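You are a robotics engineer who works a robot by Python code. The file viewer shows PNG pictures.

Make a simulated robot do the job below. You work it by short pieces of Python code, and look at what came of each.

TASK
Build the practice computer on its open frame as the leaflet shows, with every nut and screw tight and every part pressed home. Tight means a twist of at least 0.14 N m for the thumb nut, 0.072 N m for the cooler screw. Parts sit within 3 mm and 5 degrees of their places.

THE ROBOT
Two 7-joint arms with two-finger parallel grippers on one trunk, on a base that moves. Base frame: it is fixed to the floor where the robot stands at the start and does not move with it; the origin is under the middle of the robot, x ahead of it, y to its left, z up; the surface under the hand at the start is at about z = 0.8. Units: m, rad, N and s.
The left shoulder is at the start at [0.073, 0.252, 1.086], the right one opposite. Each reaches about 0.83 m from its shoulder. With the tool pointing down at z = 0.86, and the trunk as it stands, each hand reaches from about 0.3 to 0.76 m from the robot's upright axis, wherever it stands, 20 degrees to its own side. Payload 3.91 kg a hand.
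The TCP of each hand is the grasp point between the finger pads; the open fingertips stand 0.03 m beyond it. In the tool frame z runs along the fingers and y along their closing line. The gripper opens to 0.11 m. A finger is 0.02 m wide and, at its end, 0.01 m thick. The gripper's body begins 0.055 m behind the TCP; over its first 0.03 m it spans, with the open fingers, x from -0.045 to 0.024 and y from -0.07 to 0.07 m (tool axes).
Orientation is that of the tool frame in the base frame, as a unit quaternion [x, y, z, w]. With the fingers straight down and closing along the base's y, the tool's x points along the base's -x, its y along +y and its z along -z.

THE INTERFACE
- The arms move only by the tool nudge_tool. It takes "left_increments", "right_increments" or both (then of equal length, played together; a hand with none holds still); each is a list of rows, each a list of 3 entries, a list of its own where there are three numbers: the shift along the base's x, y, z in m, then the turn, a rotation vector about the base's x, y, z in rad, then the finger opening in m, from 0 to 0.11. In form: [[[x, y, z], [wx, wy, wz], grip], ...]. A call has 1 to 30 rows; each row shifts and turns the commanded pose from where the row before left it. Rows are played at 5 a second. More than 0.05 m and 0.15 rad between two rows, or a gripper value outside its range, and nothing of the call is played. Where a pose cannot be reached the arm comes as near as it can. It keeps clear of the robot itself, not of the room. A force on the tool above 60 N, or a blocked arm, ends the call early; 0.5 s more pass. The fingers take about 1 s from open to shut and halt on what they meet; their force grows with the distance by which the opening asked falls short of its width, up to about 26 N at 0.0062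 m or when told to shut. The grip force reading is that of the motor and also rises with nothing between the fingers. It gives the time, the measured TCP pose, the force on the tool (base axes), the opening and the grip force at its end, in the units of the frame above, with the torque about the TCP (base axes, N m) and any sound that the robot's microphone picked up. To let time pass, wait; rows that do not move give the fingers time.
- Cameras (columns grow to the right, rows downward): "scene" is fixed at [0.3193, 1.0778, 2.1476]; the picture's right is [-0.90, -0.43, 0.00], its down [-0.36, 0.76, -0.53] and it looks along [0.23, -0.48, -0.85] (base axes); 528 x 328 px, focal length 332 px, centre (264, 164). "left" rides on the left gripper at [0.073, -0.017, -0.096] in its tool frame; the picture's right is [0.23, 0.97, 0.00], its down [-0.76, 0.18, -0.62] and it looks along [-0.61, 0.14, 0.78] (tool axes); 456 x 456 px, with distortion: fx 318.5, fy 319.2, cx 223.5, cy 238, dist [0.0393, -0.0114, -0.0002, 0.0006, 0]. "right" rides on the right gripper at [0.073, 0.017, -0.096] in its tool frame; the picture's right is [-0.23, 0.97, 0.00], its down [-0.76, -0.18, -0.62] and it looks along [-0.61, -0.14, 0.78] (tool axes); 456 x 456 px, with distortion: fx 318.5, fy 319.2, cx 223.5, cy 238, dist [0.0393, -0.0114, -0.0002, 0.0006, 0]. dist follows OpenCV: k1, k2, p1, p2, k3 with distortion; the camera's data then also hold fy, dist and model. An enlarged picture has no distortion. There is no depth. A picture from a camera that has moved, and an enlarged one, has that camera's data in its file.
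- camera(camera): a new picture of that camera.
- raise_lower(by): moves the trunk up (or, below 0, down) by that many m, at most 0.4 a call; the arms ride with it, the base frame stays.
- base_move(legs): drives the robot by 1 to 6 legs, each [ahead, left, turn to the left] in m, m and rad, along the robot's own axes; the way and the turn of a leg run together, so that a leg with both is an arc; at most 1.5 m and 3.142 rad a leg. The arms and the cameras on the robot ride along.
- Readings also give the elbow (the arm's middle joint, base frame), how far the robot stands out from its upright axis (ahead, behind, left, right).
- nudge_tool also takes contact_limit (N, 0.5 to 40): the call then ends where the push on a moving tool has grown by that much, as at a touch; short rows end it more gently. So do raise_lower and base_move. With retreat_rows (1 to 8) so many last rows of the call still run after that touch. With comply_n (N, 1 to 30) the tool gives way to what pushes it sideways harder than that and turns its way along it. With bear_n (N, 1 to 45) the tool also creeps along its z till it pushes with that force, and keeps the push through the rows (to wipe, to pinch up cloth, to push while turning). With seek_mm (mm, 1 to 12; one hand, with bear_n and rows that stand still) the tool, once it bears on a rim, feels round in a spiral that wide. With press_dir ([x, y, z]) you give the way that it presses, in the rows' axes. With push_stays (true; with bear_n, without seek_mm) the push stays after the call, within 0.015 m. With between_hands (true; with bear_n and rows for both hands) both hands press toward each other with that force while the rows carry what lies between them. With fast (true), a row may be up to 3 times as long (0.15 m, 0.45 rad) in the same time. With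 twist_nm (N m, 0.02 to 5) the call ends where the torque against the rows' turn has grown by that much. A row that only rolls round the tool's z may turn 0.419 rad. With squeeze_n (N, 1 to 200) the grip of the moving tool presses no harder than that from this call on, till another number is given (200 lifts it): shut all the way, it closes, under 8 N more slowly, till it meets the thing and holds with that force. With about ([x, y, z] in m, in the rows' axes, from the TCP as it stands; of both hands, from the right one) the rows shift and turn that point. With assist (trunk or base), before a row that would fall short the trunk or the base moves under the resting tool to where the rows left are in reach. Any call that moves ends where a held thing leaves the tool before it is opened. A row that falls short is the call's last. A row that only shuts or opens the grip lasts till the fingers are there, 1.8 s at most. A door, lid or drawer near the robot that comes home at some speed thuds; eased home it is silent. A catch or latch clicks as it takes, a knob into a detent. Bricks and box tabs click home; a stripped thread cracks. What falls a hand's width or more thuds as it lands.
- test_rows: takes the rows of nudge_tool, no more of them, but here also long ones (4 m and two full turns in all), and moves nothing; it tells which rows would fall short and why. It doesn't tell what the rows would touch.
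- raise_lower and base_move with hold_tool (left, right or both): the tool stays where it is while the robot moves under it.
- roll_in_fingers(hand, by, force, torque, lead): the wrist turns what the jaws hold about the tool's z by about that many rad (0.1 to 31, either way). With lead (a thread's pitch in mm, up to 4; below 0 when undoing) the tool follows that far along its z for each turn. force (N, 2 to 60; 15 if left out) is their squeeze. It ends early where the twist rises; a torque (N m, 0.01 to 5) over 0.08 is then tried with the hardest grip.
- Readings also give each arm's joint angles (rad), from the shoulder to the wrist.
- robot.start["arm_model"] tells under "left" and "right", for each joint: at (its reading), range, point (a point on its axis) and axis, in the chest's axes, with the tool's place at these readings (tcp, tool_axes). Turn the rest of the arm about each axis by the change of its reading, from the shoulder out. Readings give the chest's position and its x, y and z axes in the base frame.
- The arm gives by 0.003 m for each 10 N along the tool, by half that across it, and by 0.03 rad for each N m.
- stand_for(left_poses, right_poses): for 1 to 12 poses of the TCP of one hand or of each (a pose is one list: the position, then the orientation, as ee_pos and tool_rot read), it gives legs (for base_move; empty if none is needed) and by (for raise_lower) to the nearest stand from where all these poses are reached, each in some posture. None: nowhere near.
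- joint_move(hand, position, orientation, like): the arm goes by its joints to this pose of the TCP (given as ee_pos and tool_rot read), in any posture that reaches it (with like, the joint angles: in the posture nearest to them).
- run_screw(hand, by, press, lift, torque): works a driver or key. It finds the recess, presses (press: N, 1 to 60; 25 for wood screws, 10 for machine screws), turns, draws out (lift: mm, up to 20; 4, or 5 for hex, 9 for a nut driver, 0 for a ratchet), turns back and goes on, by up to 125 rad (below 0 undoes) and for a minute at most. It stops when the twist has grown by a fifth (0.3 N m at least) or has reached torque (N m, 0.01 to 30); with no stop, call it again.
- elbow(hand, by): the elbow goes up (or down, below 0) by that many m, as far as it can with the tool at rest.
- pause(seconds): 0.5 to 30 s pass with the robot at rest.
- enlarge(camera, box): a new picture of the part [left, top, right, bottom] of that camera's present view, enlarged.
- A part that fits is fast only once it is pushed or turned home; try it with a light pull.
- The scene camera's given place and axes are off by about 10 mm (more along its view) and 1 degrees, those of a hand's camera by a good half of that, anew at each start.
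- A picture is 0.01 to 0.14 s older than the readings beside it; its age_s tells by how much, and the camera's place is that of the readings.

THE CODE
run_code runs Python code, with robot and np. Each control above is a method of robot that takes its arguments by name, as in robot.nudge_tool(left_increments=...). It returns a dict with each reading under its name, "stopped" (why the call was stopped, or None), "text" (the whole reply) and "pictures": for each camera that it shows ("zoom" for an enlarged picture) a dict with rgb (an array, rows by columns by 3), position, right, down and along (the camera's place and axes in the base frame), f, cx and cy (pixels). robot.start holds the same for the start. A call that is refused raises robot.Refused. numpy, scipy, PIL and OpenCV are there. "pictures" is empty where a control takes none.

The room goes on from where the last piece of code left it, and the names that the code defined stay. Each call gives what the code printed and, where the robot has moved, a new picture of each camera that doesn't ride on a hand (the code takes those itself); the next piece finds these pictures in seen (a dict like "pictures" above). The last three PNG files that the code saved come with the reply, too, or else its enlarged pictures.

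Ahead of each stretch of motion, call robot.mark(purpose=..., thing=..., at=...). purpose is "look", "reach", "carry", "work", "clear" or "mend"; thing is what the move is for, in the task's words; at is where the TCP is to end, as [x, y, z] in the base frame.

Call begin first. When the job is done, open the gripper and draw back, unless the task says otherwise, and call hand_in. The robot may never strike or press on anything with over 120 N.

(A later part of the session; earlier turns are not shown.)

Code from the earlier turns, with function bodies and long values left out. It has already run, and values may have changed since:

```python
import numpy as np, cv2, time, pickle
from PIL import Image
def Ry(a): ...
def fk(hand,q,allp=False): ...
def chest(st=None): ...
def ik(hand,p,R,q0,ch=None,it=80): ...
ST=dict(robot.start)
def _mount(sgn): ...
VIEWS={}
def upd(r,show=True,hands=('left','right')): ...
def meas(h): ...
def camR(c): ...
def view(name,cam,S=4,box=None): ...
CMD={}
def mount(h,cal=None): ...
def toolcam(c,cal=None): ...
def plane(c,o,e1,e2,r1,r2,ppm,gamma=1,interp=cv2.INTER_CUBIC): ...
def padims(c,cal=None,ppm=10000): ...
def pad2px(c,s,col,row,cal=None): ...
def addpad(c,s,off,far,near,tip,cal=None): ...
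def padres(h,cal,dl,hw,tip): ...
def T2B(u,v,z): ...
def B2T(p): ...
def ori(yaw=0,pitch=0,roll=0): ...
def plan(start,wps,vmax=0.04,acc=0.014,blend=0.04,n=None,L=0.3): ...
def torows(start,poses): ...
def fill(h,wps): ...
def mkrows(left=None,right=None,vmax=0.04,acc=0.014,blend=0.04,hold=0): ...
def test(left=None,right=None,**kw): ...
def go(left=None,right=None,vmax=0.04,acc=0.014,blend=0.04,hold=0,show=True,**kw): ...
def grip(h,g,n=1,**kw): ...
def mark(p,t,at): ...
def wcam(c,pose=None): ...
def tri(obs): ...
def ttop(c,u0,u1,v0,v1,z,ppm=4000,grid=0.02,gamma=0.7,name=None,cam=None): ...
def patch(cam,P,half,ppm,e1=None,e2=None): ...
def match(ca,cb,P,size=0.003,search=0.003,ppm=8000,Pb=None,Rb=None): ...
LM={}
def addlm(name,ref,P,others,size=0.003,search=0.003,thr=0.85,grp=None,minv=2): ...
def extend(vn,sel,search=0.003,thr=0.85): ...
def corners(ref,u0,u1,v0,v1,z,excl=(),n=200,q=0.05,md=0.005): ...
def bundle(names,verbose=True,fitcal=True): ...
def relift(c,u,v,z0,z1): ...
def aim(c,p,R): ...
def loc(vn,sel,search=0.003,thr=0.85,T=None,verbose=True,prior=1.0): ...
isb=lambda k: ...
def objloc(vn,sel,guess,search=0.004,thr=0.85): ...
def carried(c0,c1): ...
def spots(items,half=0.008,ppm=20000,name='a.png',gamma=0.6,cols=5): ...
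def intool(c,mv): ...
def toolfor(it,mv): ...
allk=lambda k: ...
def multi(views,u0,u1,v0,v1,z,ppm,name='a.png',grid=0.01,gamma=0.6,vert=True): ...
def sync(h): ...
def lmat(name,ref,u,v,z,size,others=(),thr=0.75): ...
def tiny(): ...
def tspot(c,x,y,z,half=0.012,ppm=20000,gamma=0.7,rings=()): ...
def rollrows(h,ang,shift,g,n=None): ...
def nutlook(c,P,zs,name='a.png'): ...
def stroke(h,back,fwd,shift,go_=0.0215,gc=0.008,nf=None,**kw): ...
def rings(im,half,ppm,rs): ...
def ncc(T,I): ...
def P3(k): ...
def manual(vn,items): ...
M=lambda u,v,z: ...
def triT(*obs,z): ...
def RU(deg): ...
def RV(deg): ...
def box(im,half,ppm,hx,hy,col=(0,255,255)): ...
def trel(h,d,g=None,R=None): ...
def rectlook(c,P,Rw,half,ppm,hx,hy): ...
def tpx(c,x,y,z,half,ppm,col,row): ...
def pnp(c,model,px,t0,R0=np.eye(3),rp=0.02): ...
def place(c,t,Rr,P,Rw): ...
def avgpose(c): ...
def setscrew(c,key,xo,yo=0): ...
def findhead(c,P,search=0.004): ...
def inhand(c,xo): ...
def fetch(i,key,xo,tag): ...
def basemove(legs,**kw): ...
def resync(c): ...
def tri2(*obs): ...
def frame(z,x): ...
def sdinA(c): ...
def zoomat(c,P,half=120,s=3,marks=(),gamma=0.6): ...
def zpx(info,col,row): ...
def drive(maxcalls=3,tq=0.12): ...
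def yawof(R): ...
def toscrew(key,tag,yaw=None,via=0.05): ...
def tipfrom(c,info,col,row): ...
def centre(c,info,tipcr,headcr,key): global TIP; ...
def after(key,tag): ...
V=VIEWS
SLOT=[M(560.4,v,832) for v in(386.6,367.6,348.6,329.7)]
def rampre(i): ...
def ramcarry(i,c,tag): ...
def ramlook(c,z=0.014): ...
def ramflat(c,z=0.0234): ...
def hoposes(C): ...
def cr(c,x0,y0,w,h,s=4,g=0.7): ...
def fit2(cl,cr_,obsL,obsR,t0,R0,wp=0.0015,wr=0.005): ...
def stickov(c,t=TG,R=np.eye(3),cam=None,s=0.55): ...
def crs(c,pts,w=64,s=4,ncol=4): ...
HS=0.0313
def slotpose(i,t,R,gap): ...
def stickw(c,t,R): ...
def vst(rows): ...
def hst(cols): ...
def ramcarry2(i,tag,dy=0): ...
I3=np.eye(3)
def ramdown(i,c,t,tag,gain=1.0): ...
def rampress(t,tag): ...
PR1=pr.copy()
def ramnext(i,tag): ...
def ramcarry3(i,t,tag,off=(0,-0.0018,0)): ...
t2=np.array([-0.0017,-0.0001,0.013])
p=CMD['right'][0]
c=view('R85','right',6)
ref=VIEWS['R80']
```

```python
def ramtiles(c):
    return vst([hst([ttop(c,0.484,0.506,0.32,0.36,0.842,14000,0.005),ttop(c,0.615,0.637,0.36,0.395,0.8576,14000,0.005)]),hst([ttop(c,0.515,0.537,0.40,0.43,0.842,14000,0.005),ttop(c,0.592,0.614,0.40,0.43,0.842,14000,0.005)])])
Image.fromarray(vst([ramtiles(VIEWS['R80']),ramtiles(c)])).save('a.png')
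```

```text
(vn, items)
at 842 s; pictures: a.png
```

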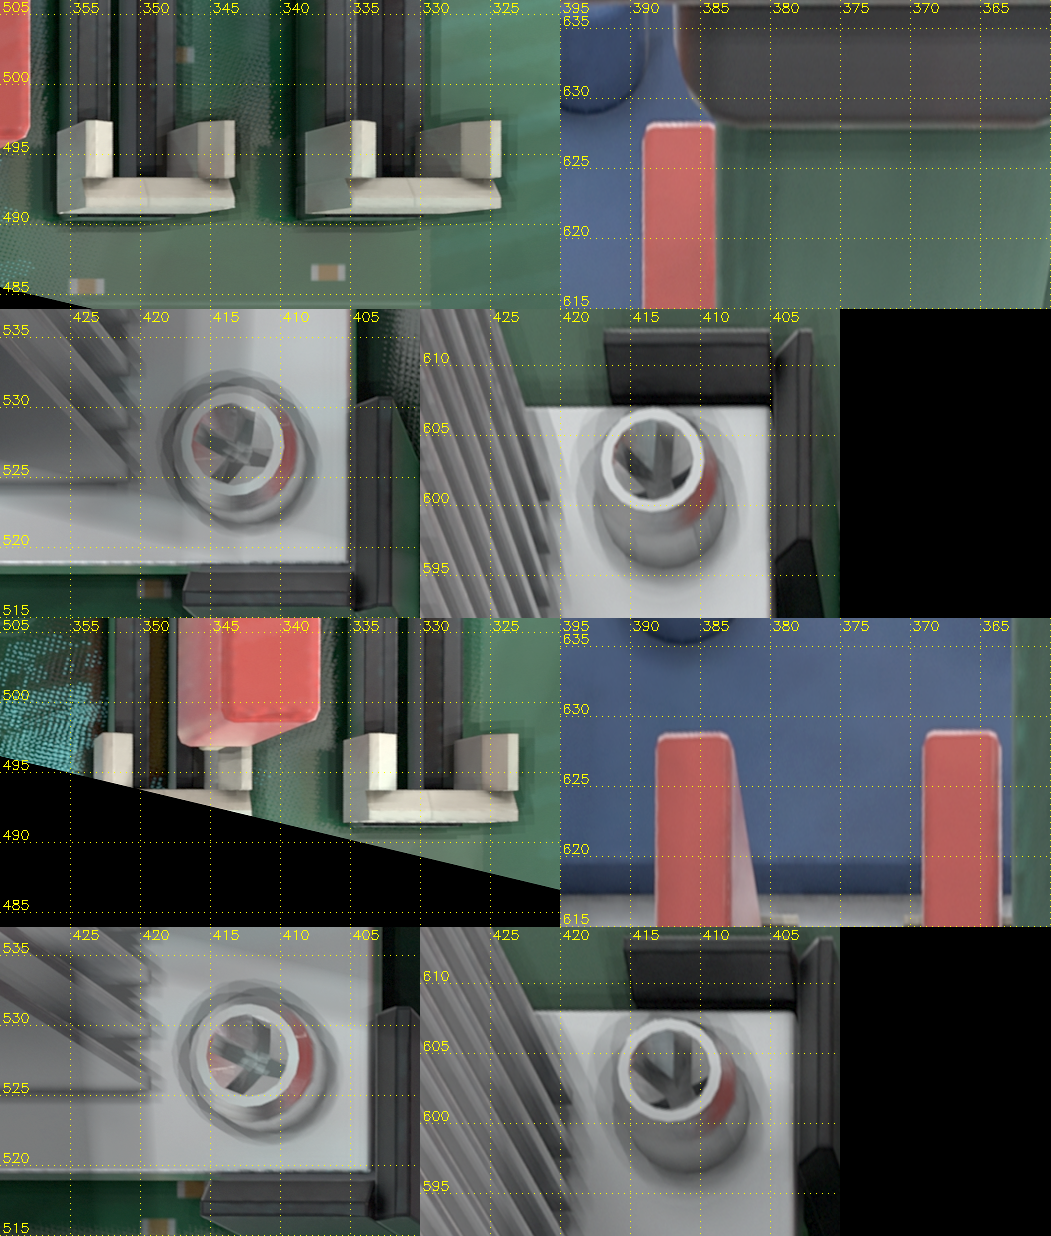

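```python
def addlm(k,ref,P,size): LM[k]=dict(P=np.array(P),ref=ref,size=size,grp='x',obs={})
for k,(u,v,z,s) in dict(m0=(495.3,325.2,841.7,0.003),m1=(495.3,333.6,841.7,0.0022),m2=(496,352.6,841.7,0.0018),m3=(527,413,843.5,0.004),m4=(602,413,843.5,0.004),m5=(627,386.5,858.1,0.003)).items(): addlm(k,'R80',M(u,v,z),s)
ism=lambda k:isb(k) or k[0]=='m'
loc('R85',ism,thr=0.7);print(list(c['obs']))
loc('R84',ism,thr=0.7);print(list(VIEWS['R84']['obs']))
t2=np.array([-0.0017,-0.0001,0.0245])
stickw(c,t2,I3);stickw(VIEWS['R84'],t2,I3)
Image.fromarray(stickov(c,t2,I3)[50:1400,900:1500]).save('b.png')
```

```text
R85 n 6 med 1.28 out 1 vs reading [-0.2  1.4 -0.1 -0.6  0.2  2.1] | uvz [561.12 346.63 897.27] true-cmd [ 1.87 -0.32 -0.53] [ 1.  -2.9  0.8]
['b40', 'm0', 'm1', 'm3', 'm4']
R84 n 7 med 0.85 out 1 vs reading [-0.5  1.1 -0.3 -1.  -0.   1.2] | uvz [559.7  345.47 889.84] true-cmd [ 0.45 -1.48  3.04] [-6.9 -5.3 -8.7]
['b40', 'm0', 'm1', 'm2', 'm3', 'm4']
(66.67, 0, 31.3) [496.31 346.53 841.28]
(0, 0, 31.3) [562.98 346.58 841.47]
(-66.67, 0, 31.3) [629.65 346.64 841.67]
(0, 0, 0) [562.89 346.55 872.77]
(66.67, 0, 31.3) [495.03 345.55 833.7 ]
(0, 0, 31.3) [561.69 344.97 834.05]
(-66.67, 0, 31.3) [628.36 344.39 834.41]
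(0, 0, 0) [561.53 345.19 865.35]
at 842 s; pictures: b.png
```

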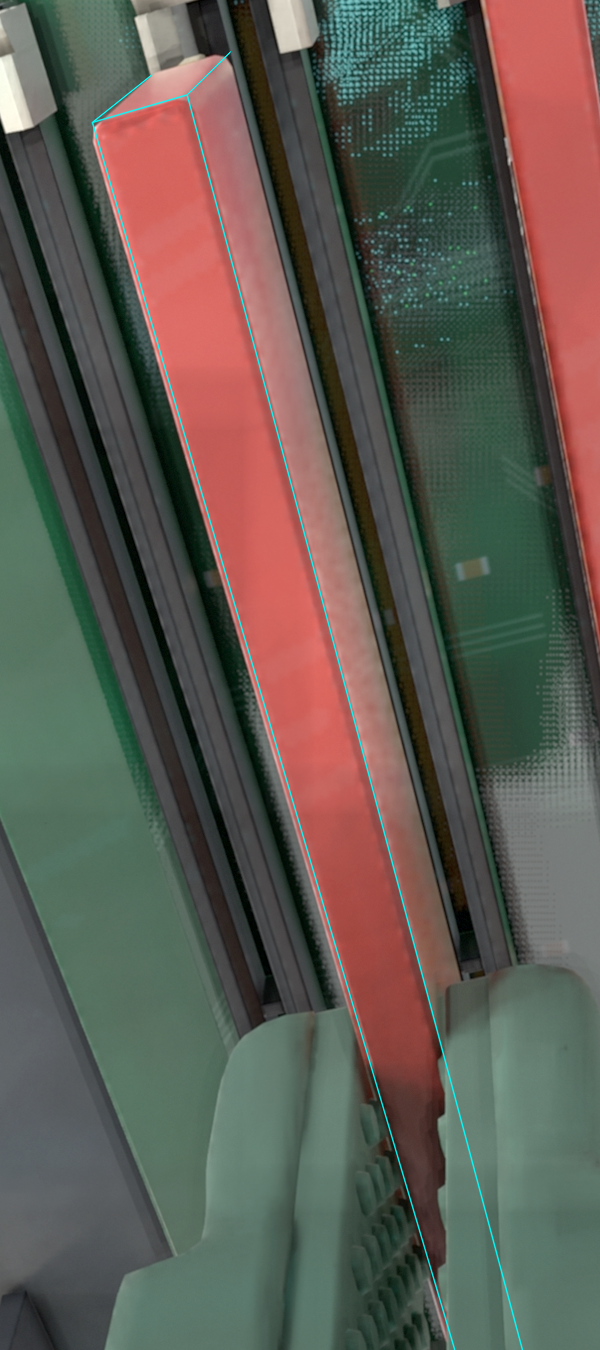

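```python
p,R=place(c,t2,I3,SLOT[2]+[0,0,HS+0.0098],ori(0))
mark('carry','memory stick',p-[0,0,0.015])
go(right=[(p,R)],vmax=0.002,acc=0.001,show=False,contact_limit=5);print(LAST['stopped'],ST['right_wrist_force'])
c=view('R86','right',6);loc('R86',ism,thr=0.7);stickw(c,t2,I3)
Image.fromarray(stickov(c,t2,I3)[30:500,900:1500]).save('b.png')
```

```text
None [0.4, -0.5, 0.2]
R86 n 8 med 1.23 out 1 vs reading [-0.3  1.5  0.2 -1.2 -0.3  1.5] | uvz [557.86 348.1  896.97] true-cmd [ 0.47 -0.97 -1.16] [ 0.2 -5.3  1.4]
(66.67, 0, 31.3) [493.02 347.92 841.01]
(0, 0, 31.3) [559.69 347.96 841.17]
(-66.67, 0, 31.3) [626.36 348.   841.33]
(0, 0, 0) [559.61 347.98 872.47]
at 843 s; pictures: scene, b.png
```

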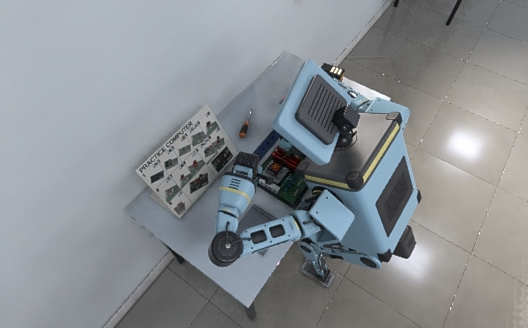

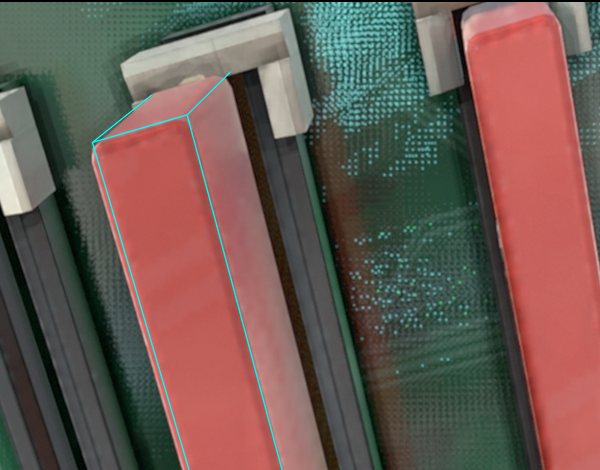

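```python
t2=np.array([-0.0019,-0.0002,0.0245])
def ramdown(i,c,t,tag,lim=12,z0=0.0085,R_=I3):
    p,R=place(c,t,R_,SLOT[i]+[0,0,HS+z0],ori(0))
    mark('work','memory stick',p-[0,0,z0+0.005])
    go(right=[(p,R),(p-[0,0,z0+0.007],R)],vmax=0.0014,acc=0.001,blend=0.0005,contact_limit=lim)
    c=view(tag,'right',6);loc(tag,ism,thr=0.7);stickw(c,t,R_)
    Image.fromarray(stickov(c,t,R_)[30:500,900:1500]).save('b.png');return c
c=ramdown(2,c,t2,'R87',lim=9)
```

```text
t 846.5 stopped: stopped in row 13 (right hand): the force on the tool changed by as much as was asked; the commanded pose now lies on the row's line, as far along as the tool got
   right joints allow a turn about the tool's z of : [4.363, -1.571]
   stops so far : 1, the hardest at 61 N
   stopped in row 13 (right hand) : the force on the tool changed by as much as was asked; the commanded pose now lies on the row's line, as far along as the tool got
   right [0.6074, 0.2523, 0.887] F [-2.5, -0.7, 0.4] M [-0.04, -0.02, -0.03] w 0.0048 gf 14.2
   err right uvz mm [-0.5 -1.7  5. ] mrad [ 2. -3.  1.] at uvz [0.558  0.3481 0.887 ]
R87 n 7 med 0.84 out 2 vs reading [ 1.   0.4 -0.4 -0.8  0.4  1.9] | uvz [559.22 348.74 885.77] true-cmd [ 1.18  0.63 -1.23] [ 0.7 -4.3  3.1]
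(66.67, 0, 31.3) [494.39 348.46 830.04]
(0, 0, 31.3) [561.06 348.57 829.97]
(-66.67, 0, 31.3) [627.73 348.69 829.9 ]
(0, 0, 0) [561.09 348.56 861.27]
at 846 s; pictures: scene, b.png
```

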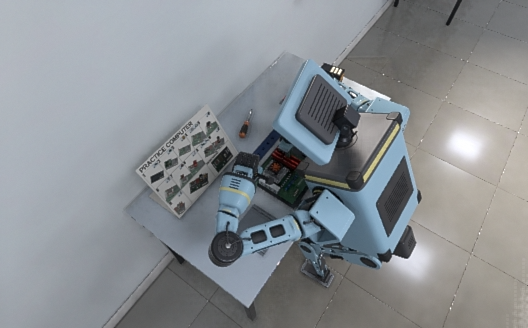

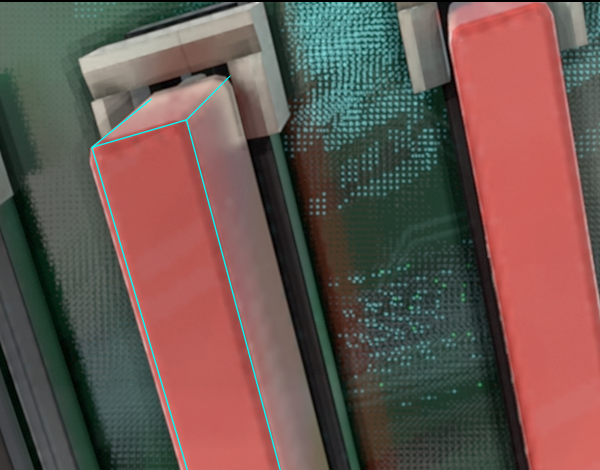

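```python
def rampress(t,tag,d=0.013):
    p=CMD['right'][0]
    ST.pop('heard',None)
    go(right=[(p-[0,0,d],None)],vmax=0.0015,acc=0.001,contact_limit=28,squeeze_n=200)
    ok='snap' in LAST['text']
    if not ok: print('NO SNAP')
    else:
        z=ST['right_ee_pos'][2];p=CMD['right'][0].copy();p[2]=z+0.0015
        go(right=[(p,None)],vmax=0.004,acc=0.002,hold=2,show=False)
        print('pull',ST['right_mean force'],ST['right_ee_pos'][2]-z)
    c=view(tag,'right',6);loc(tag,ism,thr=0.7);stickw(c,t,I3)
    Image.fromarray(stickov(c,t,I3)[30:500,900:1500]).save('b.png');return c
c=rampress(t2,'R88')
```

```text
t 848.6 stopped: None
   right joints allow a turn about the tool's z of : [4.363, -1.571]
   heard : snap
   stops so far : 1, the hardest at 61 N
   right [0.6084, 0.2523, 0.8801] F [-2.3, -1.3, 16.4] M [-0.07, -0.05, -0.02] w 0.0044 gf 26.3
   err right uvz mm [1.  0.2 6.1] mrad [ 1. -9.  1.] at uvz [0.559  0.3483 0.8801]
pull [-1.86, 2.5, -3.3] 0.0
R88 n 7 med 0.41 out 1 vs reading [-0.2  0.8 -0.1 -0.5 -0.2  1. ] | uvz [559.03 348.71 879.88] true-cmd [ 0.99  0.59 -1.72] [ 1.9 -7.3  2.8]
(66.67, 0, 31.3) [494.37 348.51 823.95]
(0, 0, 31.3) [561.04 348.61 824.09]
(-66.67, 0, 31.3) [627.71 348.7  824.22]
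(0, 0, 0) [560.98 348.55 855.39]
at 850 s; pictures: scene, b.png
```

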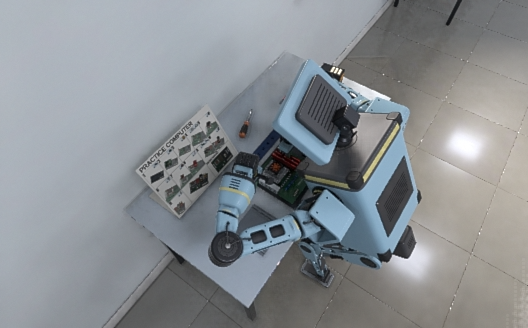

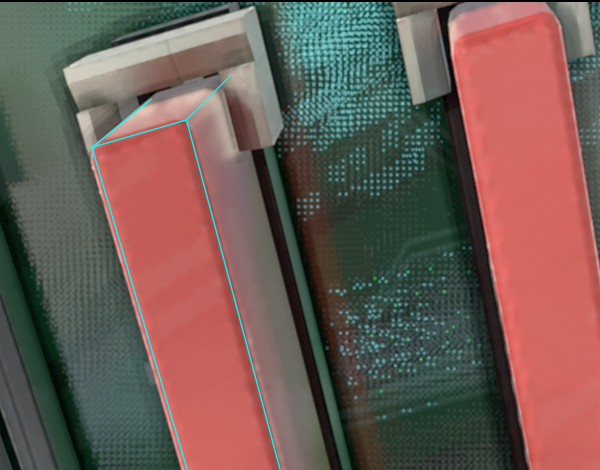

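```python
PR1=PR1+T2B(0,0.0015,-0.0005)
c=ramnext(3,'R89')
Image.fromarray(c['rgb'][::2,::2]).save('b.png')
```

```text
t 855.3 stopped: None
   right joints allow a turn about the tool's z of : [4.189, -1.745]
   stops so far : 1, the hardest at 61 N
   right [0.7757, -0.1367, 0.8496] F [0.3, 0.3, -0.2] M [-0.02, 0.01, 0.02] w 0.0137 gf 0.0
   err right uvz mm [1.5 0.7 1.2] mrad [-3.  3.  3.] at uvz [ 0.7876 -0.0082  0.8496]
at 855 s; pictures: scene, a.png, b.png
```

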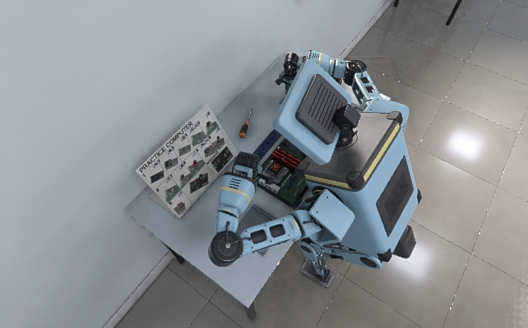

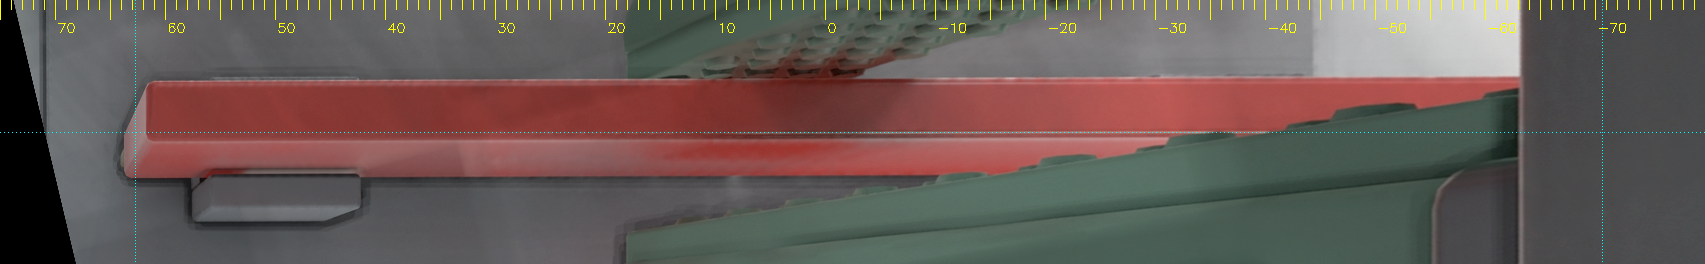

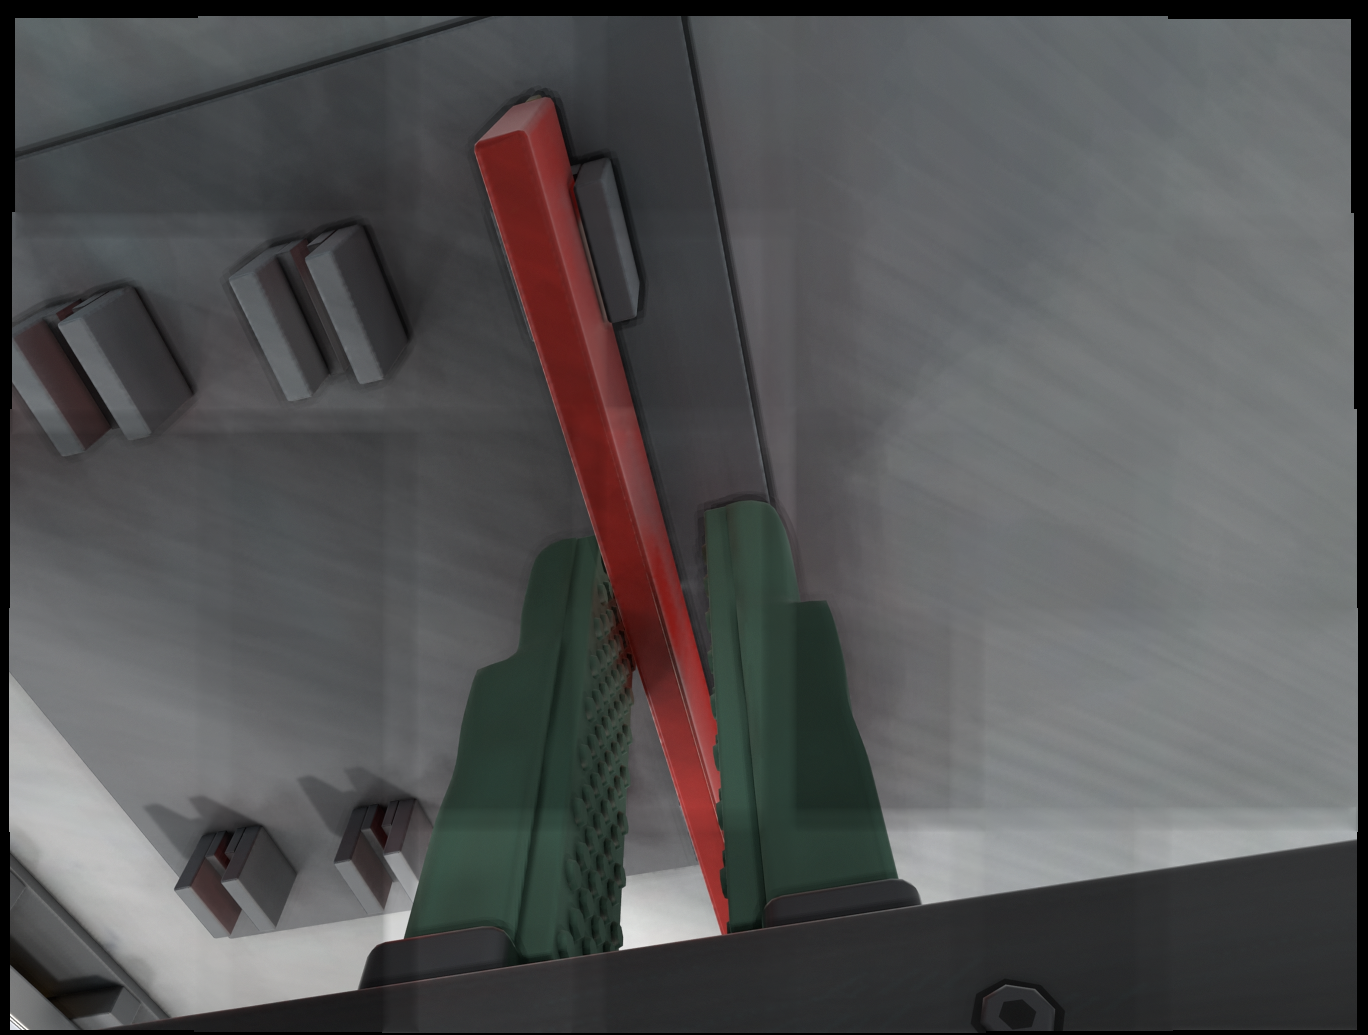

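```python
go(right=[trel('right',(-1,-1.4,0.7),0.011)],vmax=0.002,show=False)
grip('right',0.0,squeeze_n=18)
c=view('R90','right',6);ramlook(c,0.0125);a=np.array(Image.open('a.png'))
p=CMD['right'][0]
mark('carry','memory stick',p+[0,0,0.02])
go(right=[(p+[0,0,0.02],None)],vmax=0.004,acc=0.002,contact_limit=8)
c=view('R91','right',6);ramlook(c,0.0125);b=np.array(Image.open('a.png'))
Image.fromarray(np.vstack([a,b])).save('a.png')
```

```text
t 857.1 stopped: None
   left_mean force : [0.16, 0.0, 0.05]
   right_mean force : [-0.47, 0.41, 0.45]
   right joints allow a turn about the tool's z of : [4.189, -1.745]
   stops so far : 1, the hardest at 61 N
   right [0.773, -0.137, 0.8481] F [0.0, 0.5, 2.7] M [-0.12, 0.02, -0.01] w 0.0045 gf 16.6
t 858.8 stopped: None
   right joints allow a turn about the tool's z of : [4.189, -1.745]
   stops so far : 1, the hardest at 61 N
   right [0.7747, -0.1381, 0.8688] F [0.0, -1.0, -0.6] M [-0.02, 0.0, 0.01] w 0.0045 gf 16.4
   err right uvz mm [2.2 0.2 1.1] mrad [-1. -2.  6.] at uvz [ 0.7869 -0.0097  0.8688]
at 859 s; pictures: scene, a.png
```

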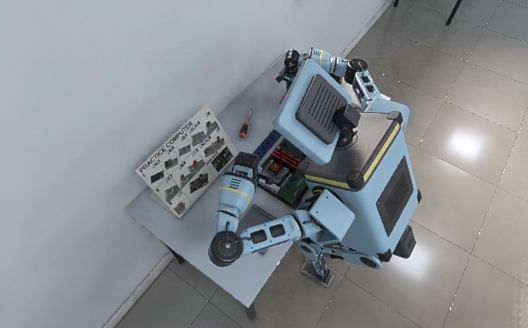

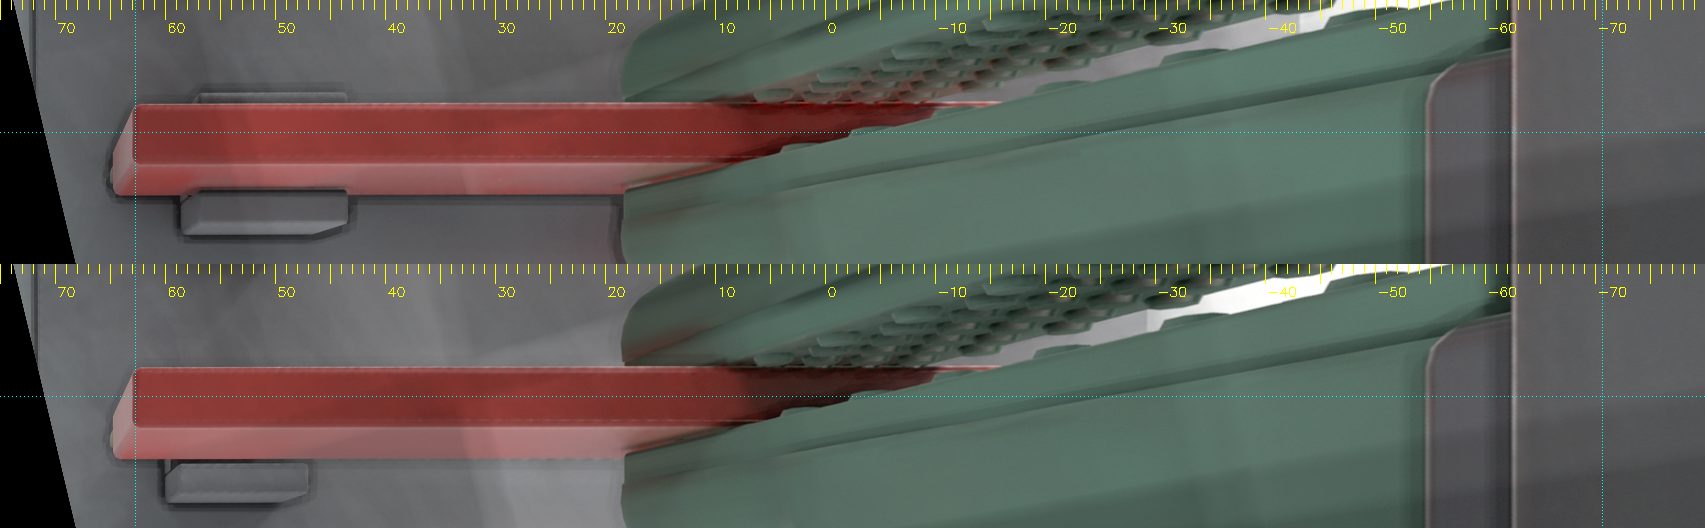

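```python
t3=np.array([-0.0038,-0.0001,0.0127])
p=CMD['right'][0]
tp,Rt=slotpose(3,t3,I3,0.0135);tp=tp+T2B(0,-0.0005,0)
mark('carry','memory stick',tp-[0,0,0.019])
go(right=[(p+T2B(-0.01,0.02,0.03),None),(tp+T2B(0.012,-0.07,0.012),Rt),(tp+[0,0,0.008],Rt),(tp,Rt)],vmax=0.024,acc=0.005,blend=0.025)
if not LAST.get('stopped'):
    c=view('R92','right',6);loc('R92',ism,thr=0.7);print(list(c['obs']))
    ramlook(c,0.0125);stickw(c,t3,I3)
    Image.fromarray(stickov(c,t3,I3)[50:1100,900:1500]).save('b.png')
```

```text
t 865.1 stopped: None
   right joints allow a turn about the tool's z of : [4.363, -1.571]
   stops so far : 1, the hardest at 61 N
   right [0.6044, 0.2351, 0.8894] F [-0.6, 0.4, -0.4] M [-0.02, -0.03, 0.0] w 0.0045 gf 15.9
   err right uvz mm [ 0.7  1.4 -0.1] mrad [ 4. -2. -0.] at uvz [0.5579 0.3307 0.8894]
R92 n 6 med 0.73 out 1 vs reading [ 0.8  0.4 -0.1 -2.2 -0.6  0.5] | uvz [558.69 330.19 888.49] true-cmd [ 1.54  0.94 -1.01] [ 2.  -2.6  0.2]
['b40', 'b49', 'm1', 'm3', 'm4']
(66.67, 0, 31.3) [495.94 330.16 844.32]
(0, 0, 31.3) [562.61 330.17 844.5 ]
(-66.67, 0, 31.3) [629.28 330.19 844.67]
(0, 0, 0) [562.53 330.11 875.8 ]
at 865 s; pictures: scene, a.png, b.png
```

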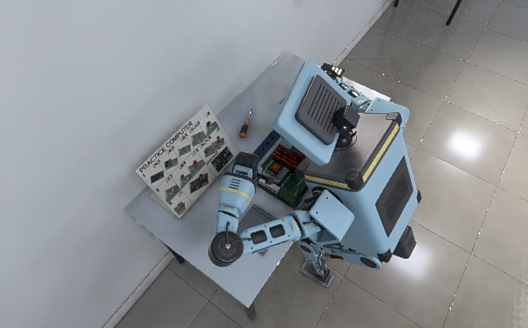

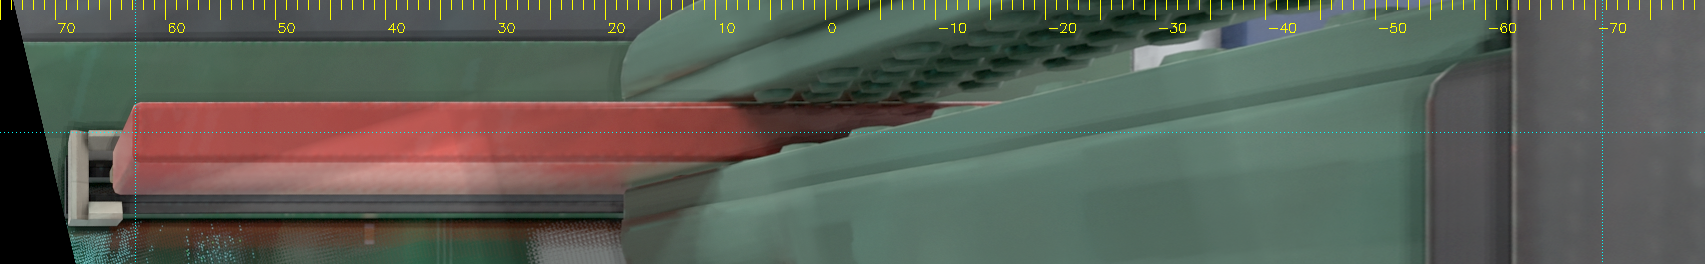

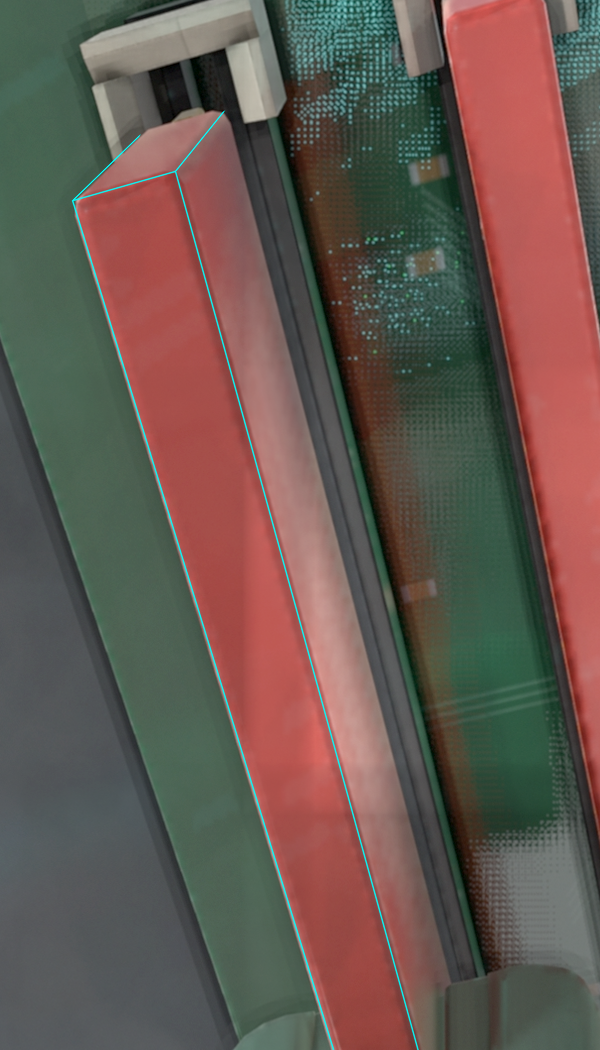

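```python
def ramdown(i,c,t,tag,lim=12,z0=0.0085,R_=I3,gain=0.65):
    p,R=place(c,t,R_,SLOT[i]+[0,0,HS+z0],ori(0))
    p[:2]=CMD['right'][0][:2]+gain*(p[:2]-CMD['right'][0][:2])
    mark('work','memory stick',p-[0,0,z0+0.005])
    go(right=[(p,R),(p-[0,0,z0+0.007],R)],vmax=0.0016,acc=0.001,blend=0.0005,contact_limit=lim)
    c=view(tag,'right',6);loc(tag,ism,thr=0.7);stickw(c,t,R_)
    Image.fromarray(stickov(c,t,R_)[30:500,900:1500]).save('b.png');return c
c=ramdown(3,c,t3,'R93',lim=11)
```

```text
t 867.7 stopped: stopped in row 11 (right hand): the force on the tool changed by as much as was asked; the commanded pose now lies on the row's line, as far along as the tool got
   right joints allow a turn about the tool's z of : [4.363, -1.571]
   stops so far : 1, the hardest at 61 N
   stopped in row 11 (right hand) : the force on the tool changed by as much as was asked; the commanded pose now lies on the row's line, as far along as the tool got
   right [0.6039, 0.2359, 0.8798] F [-0.8, 0.0, 1.1] M [-0.02, -0.02, 0.01] w 0.0045 gf 16.0
   err right uvz mm [1.1 2.4 9.8] mrad [ 6. -4.  0.] at uvz [0.5573 0.3314 0.8798]
R93 n 5 med 0.71 out 1 vs reading [-0.5  0.2  0.2 -1.2 -0.2  0. ] | uvz [556.89 330.94 879.83] true-cmd [-0.38 -0.42  0.03] [ 4.  -5.2  0.7]
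(66.67, 0, 31.3) [494.13 330.9  835.67]
(0, 0, 31.3) [560.8  330.93 835.84]
(-66.67, 0, 31.3) [627.47 330.97 836.02]
(0, 0, 0) [560.72 330.87 867.14]
at 868 s; pictures: scene, b.png
```

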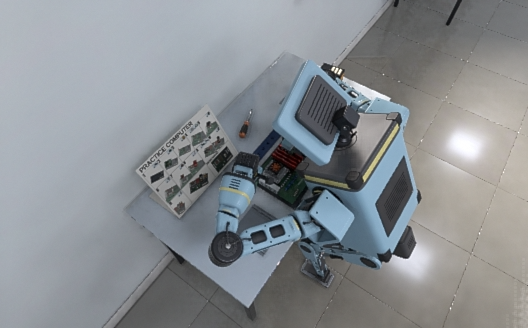

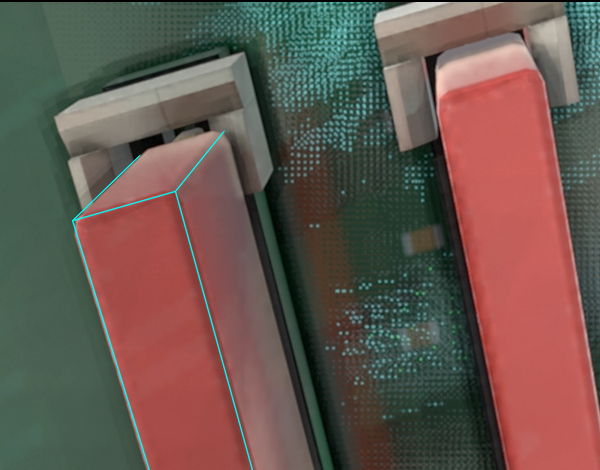

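```python
p=CMD['right'][0]+T2B(0.0001,-0.0011,0.0003)
go(right=[(p,None),(p-[0,0,0.011],None)],vmax=0.0014,acc=0.001,blend=0.0005,contact_limit=11)
c=view('R94','right',6);loc('R94',ism,thr=0.7);stickw(c,t3,I3)
Image.fromarray(stickov(c,t3,I3)[30:500,900:1500]).save('b.png')
```

```text
t 870.1 stopped: stopped in row 9 (right hand): the force on the tool changed by as much as was asked; the commanded pose now lies on the row's line, as far along as the tool got
   right joints allow a turn about the tool's z of : [4.363, -1.571]
   stops so far : 1, the hardest at 61 N
   stopped in row 9 (right hand) : the force on the tool changed by as much as was asked; the commanded pose now lies on the row's line, as far along as the tool got
   right [0.6036, 0.2339, 0.8755] F [-3.9, -0.7, 0.4] M [-0.02, -0.06, 0.02] w 0.0045 gf 16.2
   err right uvz mm [-0.1 -0.9  6.4] mrad [ 4. -6.  0.] at uvz [0.5573 0.3293 0.8755]
R94 n 3 med 0.69 out 0 vs reading [-0.9  0.8  0.3 -0.8  0.5 -0.3] | uvz [556.77 329.59 875.43] true-cmd [-0.52  0.24 -0.07] [ 2.7 -6.1 -0.1]
(66.67, 0, 31.3) [494.05 329.54 831.21]
(0, 0, 31.3) [560.72 329.52 831.44]
(-66.67, 0, 31.3) [627.39 329.5  831.67]
(0, 0, 0) [560.62 329.49 862.74]
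at 870 s; pictures: scene, b.png
```

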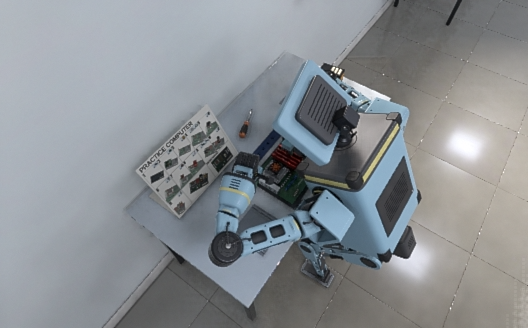

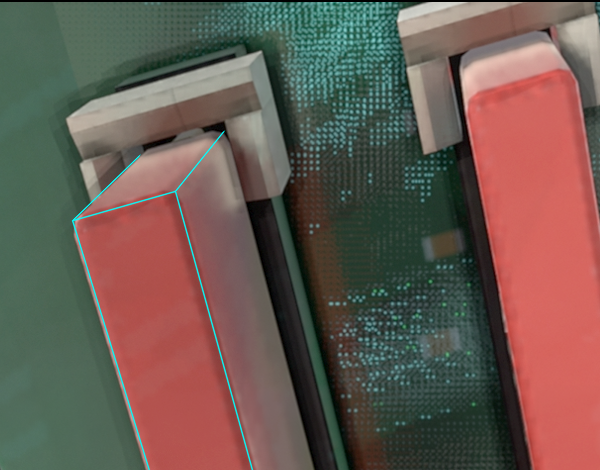

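```python
CMD['right']=CMD['right']
c=rampress(t3,'R95',0.0135)
Image.fromarray(V['R0']['rgb'][::2,::2] if V['R0']['rgb'].shape[0]>1400 else V['R0']['rgb']).save('a.png')
print(V['R0']['rgb'].shape,[k for k in V.keys()])
```

```text
t 872.4 stopped: None
   right joints allow a turn about the tool's z of : [4.363, -1.571]
   heard : snap
   stops so far : 1, the hardest at 61 N
   right [0.6024, 0.2345, 0.8713] F [-3.4, -2.2, 20.5] M [-0.1, 0.18, -0.02] w 0.0045 gf 25.3
   err right uvz mm [-1.3  0.4  9.3] mrad [ 4. -4.  0.] at uvz [0.556  0.3297 0.8713]
pull [-2.84, 0.4, -8.32] 0.0
R95 n 3 med 0.33 out 0 vs reading [ 0.6  0.4 -0.4 -0.4 -0.3  1.3] | uvz [557.09 329.71 869.99] true-cmd [-0.2   0.37 -2.81] [ 2.7 -2.8  1.3]
(66.67, 0, 31.3) [494.23 329.58 825.98]
(0, 0, 31.3) [560.9  329.65 825.99]
(-66.67, 0, 31.3) [627.57 329.72 826.01]
(0, 0, 0) [560.89 329.63 857.29]
(2070, 2736, 3) ['L0', 'R0', 'S0', 'L1', 'R1', 'L2', 'L3', 'L4', 'L5', 'R2', 'L6', 'R3', 'S1', 'L7', 'R4', 'R5', 'R6', 'R7', 'R8', 'R9', 'R10', 'R11', 'R12', 'R13', 'R14', 'R15', 'R16', 'R17', 'R18', 'R19', 'R20', 'R21', 'R22', 'R23', 'R24', 'R25', 'R26', 'R27', 'R28', 'R29', 'R30', 'R31', 'R32', 'R33', 'L8', 'L9', 'L10', 'R34', 'R35', 'R36', 'R36b', 'R36c', 'R38a', 'R38b', 'R38bb', 'R38bc', 'R39a', 'R39b', 'R39bb', 'R39bc', 'R40a', 'R40b', 'R40bb', 'R40bc', 'R41', 'R42', 'R43', 'R44', 'L11', 'S2', 'R45', 'R46', 'R47', 'R48', 'L12', 'L13', 'R49', 'L14', 'R50', 'L15', 'R51', 'L16', 'R52', 'L17', 'R53', 'L18', 'L19', 'L19r', 'L20', 'L21', 'L21r', 'L22', 'L23', 'L23r', 'L24', 'R54', 'R55', 'R56', 'R57', 'L25', 'R58', 'L26', 'R59', 'L27', 'L28', 'L29', 'L30', 'R60', 'R61', 'S3', 'R62', 'R63', 'R70', 'R71', 'R72', 'R73', 'L73', 'L74', 'R74', 'L75', 'L76', 'R76', 'L77', 'L78', 'L79', 'L80', 'L81', 'L82', 'L83',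 'R77', 'R78', 'R79', 'R80', 'R81', 'R82', 'R83', 'R84', 'R85', 'R86', 'R87', 'R88', 'R89', 'R90', 'R91', 'R92', 'R93', 'R94', 'R95']
at 874 s; pictures: scene, b.png, a.png
```

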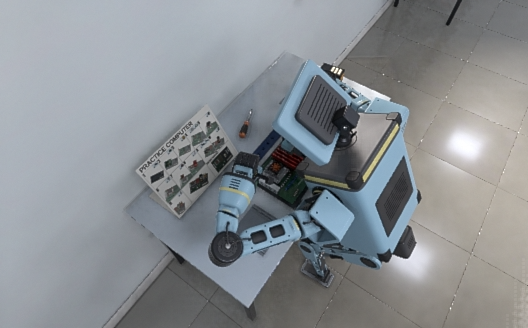

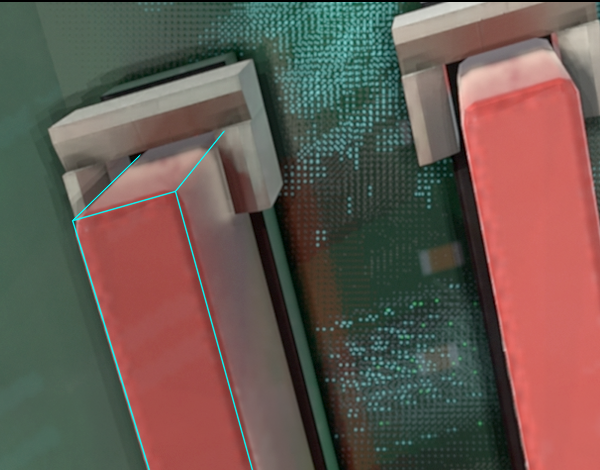

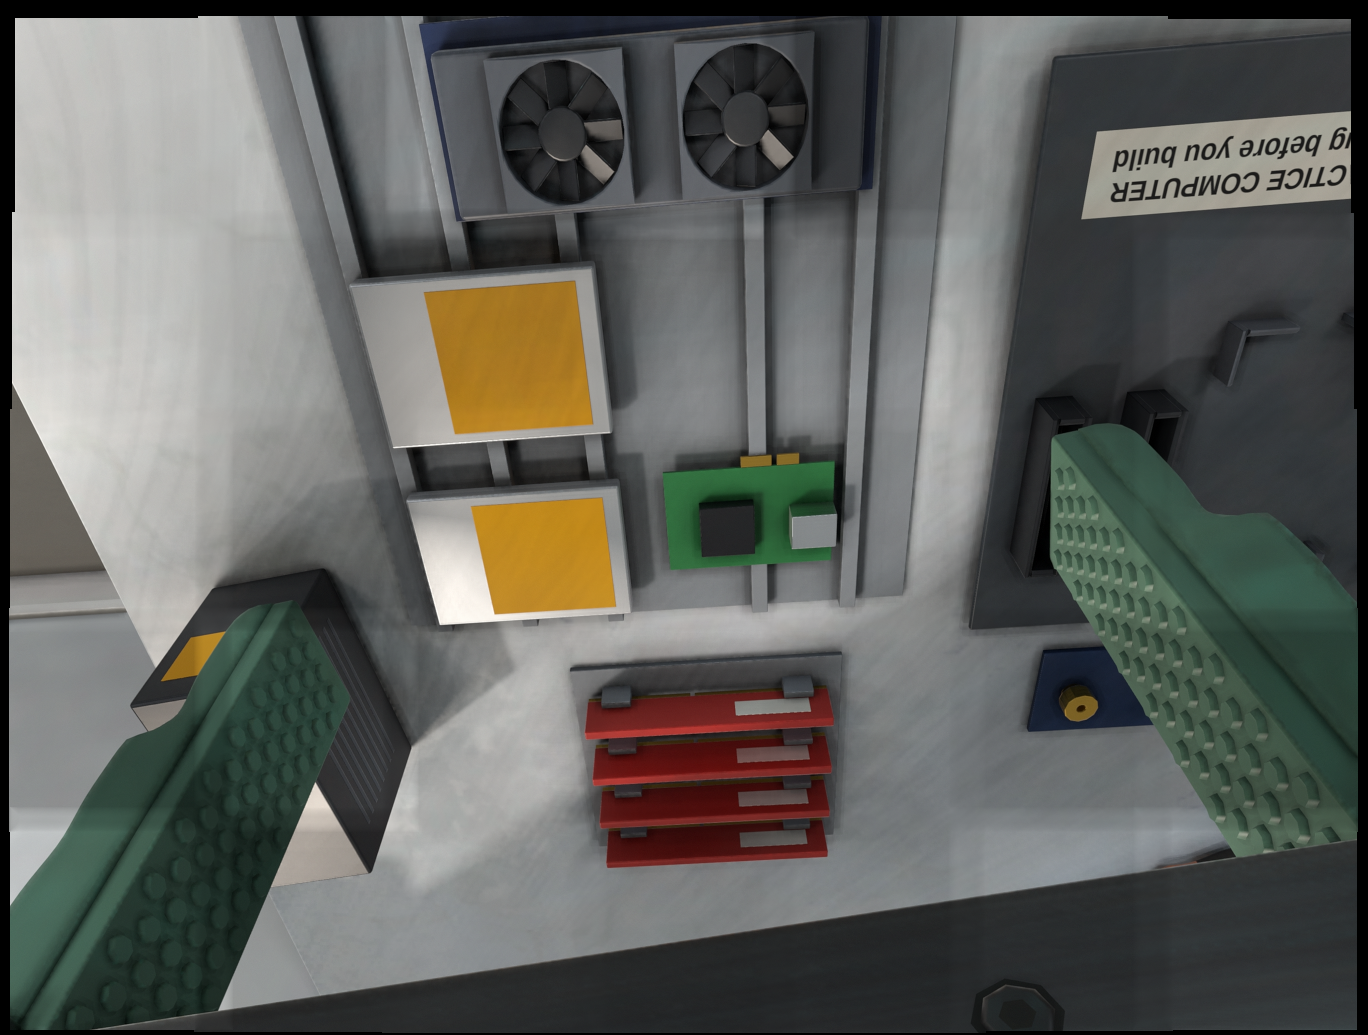

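```python
Image.fromarray(hst([cv2.resize(V[k]['rgb'],(684,518),interpolation=cv2.INTER_AREA) for k in('L0','L1')])).save('a.png')
Image.fromarray(hst([cv2.resize(V[k]['rgb'],(684,518),interpolation=cv2.INTER_AREA) for k in('L11','R1')])).save('b.png')
Image.fromarray(hst([cv2.resize(V[k]['rgb'],(684,518),interpolation=cv2.INTER_AREA) for k in('R59','R62')])).save('c.png')
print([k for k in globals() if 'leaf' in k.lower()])
```

```text
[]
at 874 s; pictures: a.png, b.png, c.png
```

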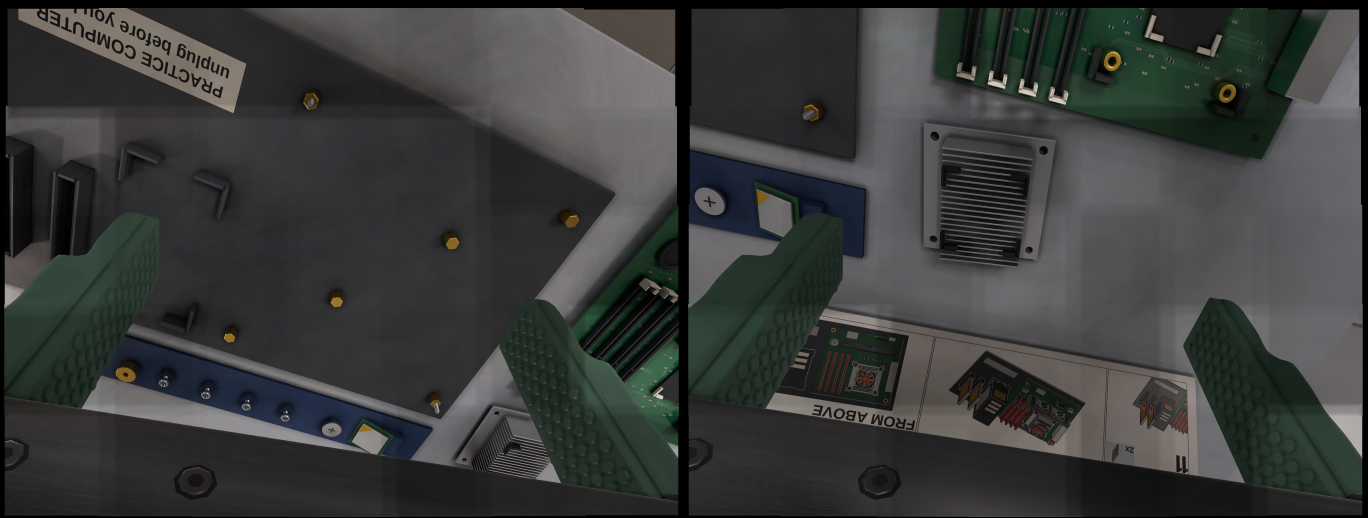

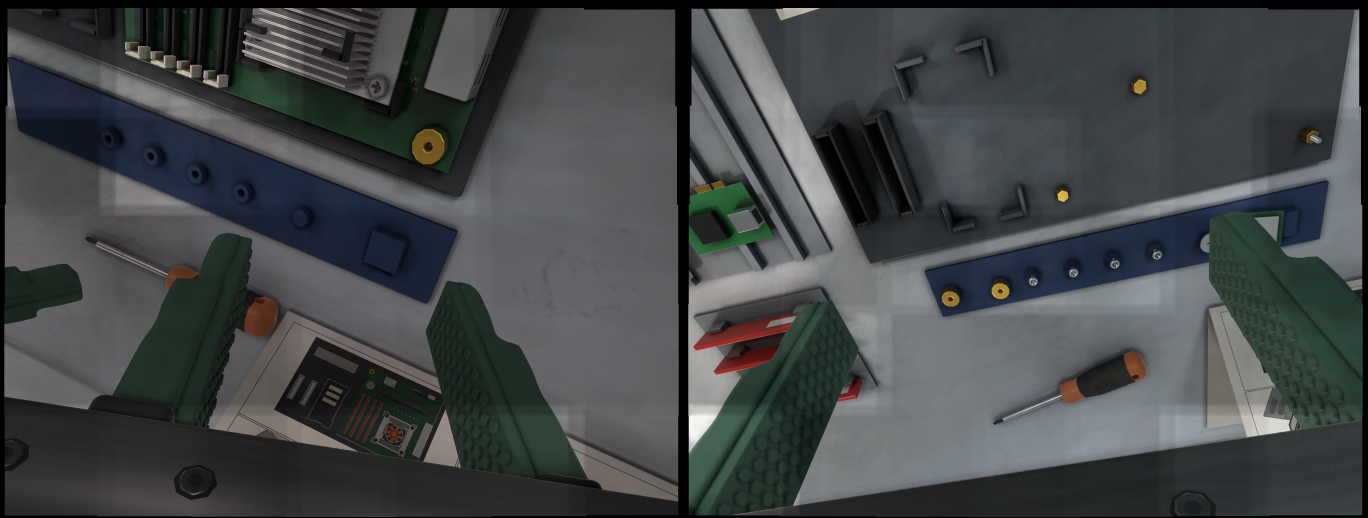

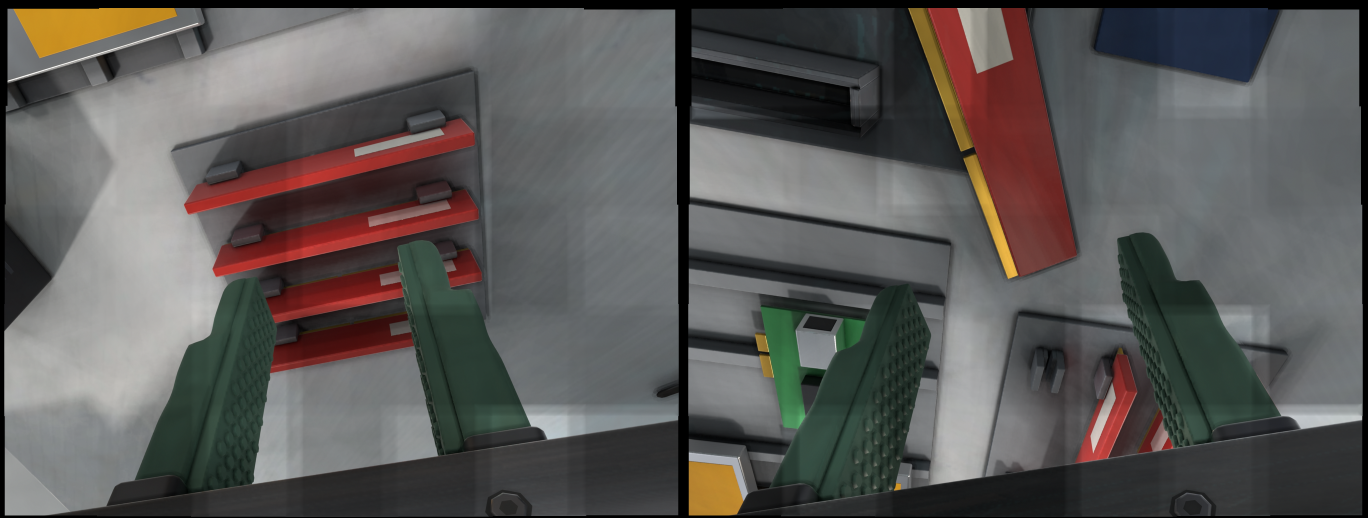

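```python
im=V['L1']['rgb'];print(im.shape)
s=im.shape[1]/684
sub=im[int(315*s):int(490*s),int((790-684)*s):int((1200-684)*s)]
sub=cv2.rotate(sub,cv2.ROTATE_180);sub=(255*(sub/255.)**0.6).astype(np.uint8)
Image.fromarray(sub).save('a.png')
r=robot.enlarge(camera='scene',box=[135,105,235,215]);im=r['pictures']['zoom']['rgb'];print(im.shape)
Image.fromarray(cv2.resize(im,None,fx=2,fy=2,interpolation=cv2.INTER_CUBIC)).save('b.png')
cl=view('L84','left',4);Image.fromarray((255*(cl['rgb'][::2,::2]/255.)**0.6).astype(np.uint8)).save('c.png')
```

```text
(2070, 2736, 3)
(328, 528, 3)
at 874 s; pictures: a.png, b.png, c.png
```

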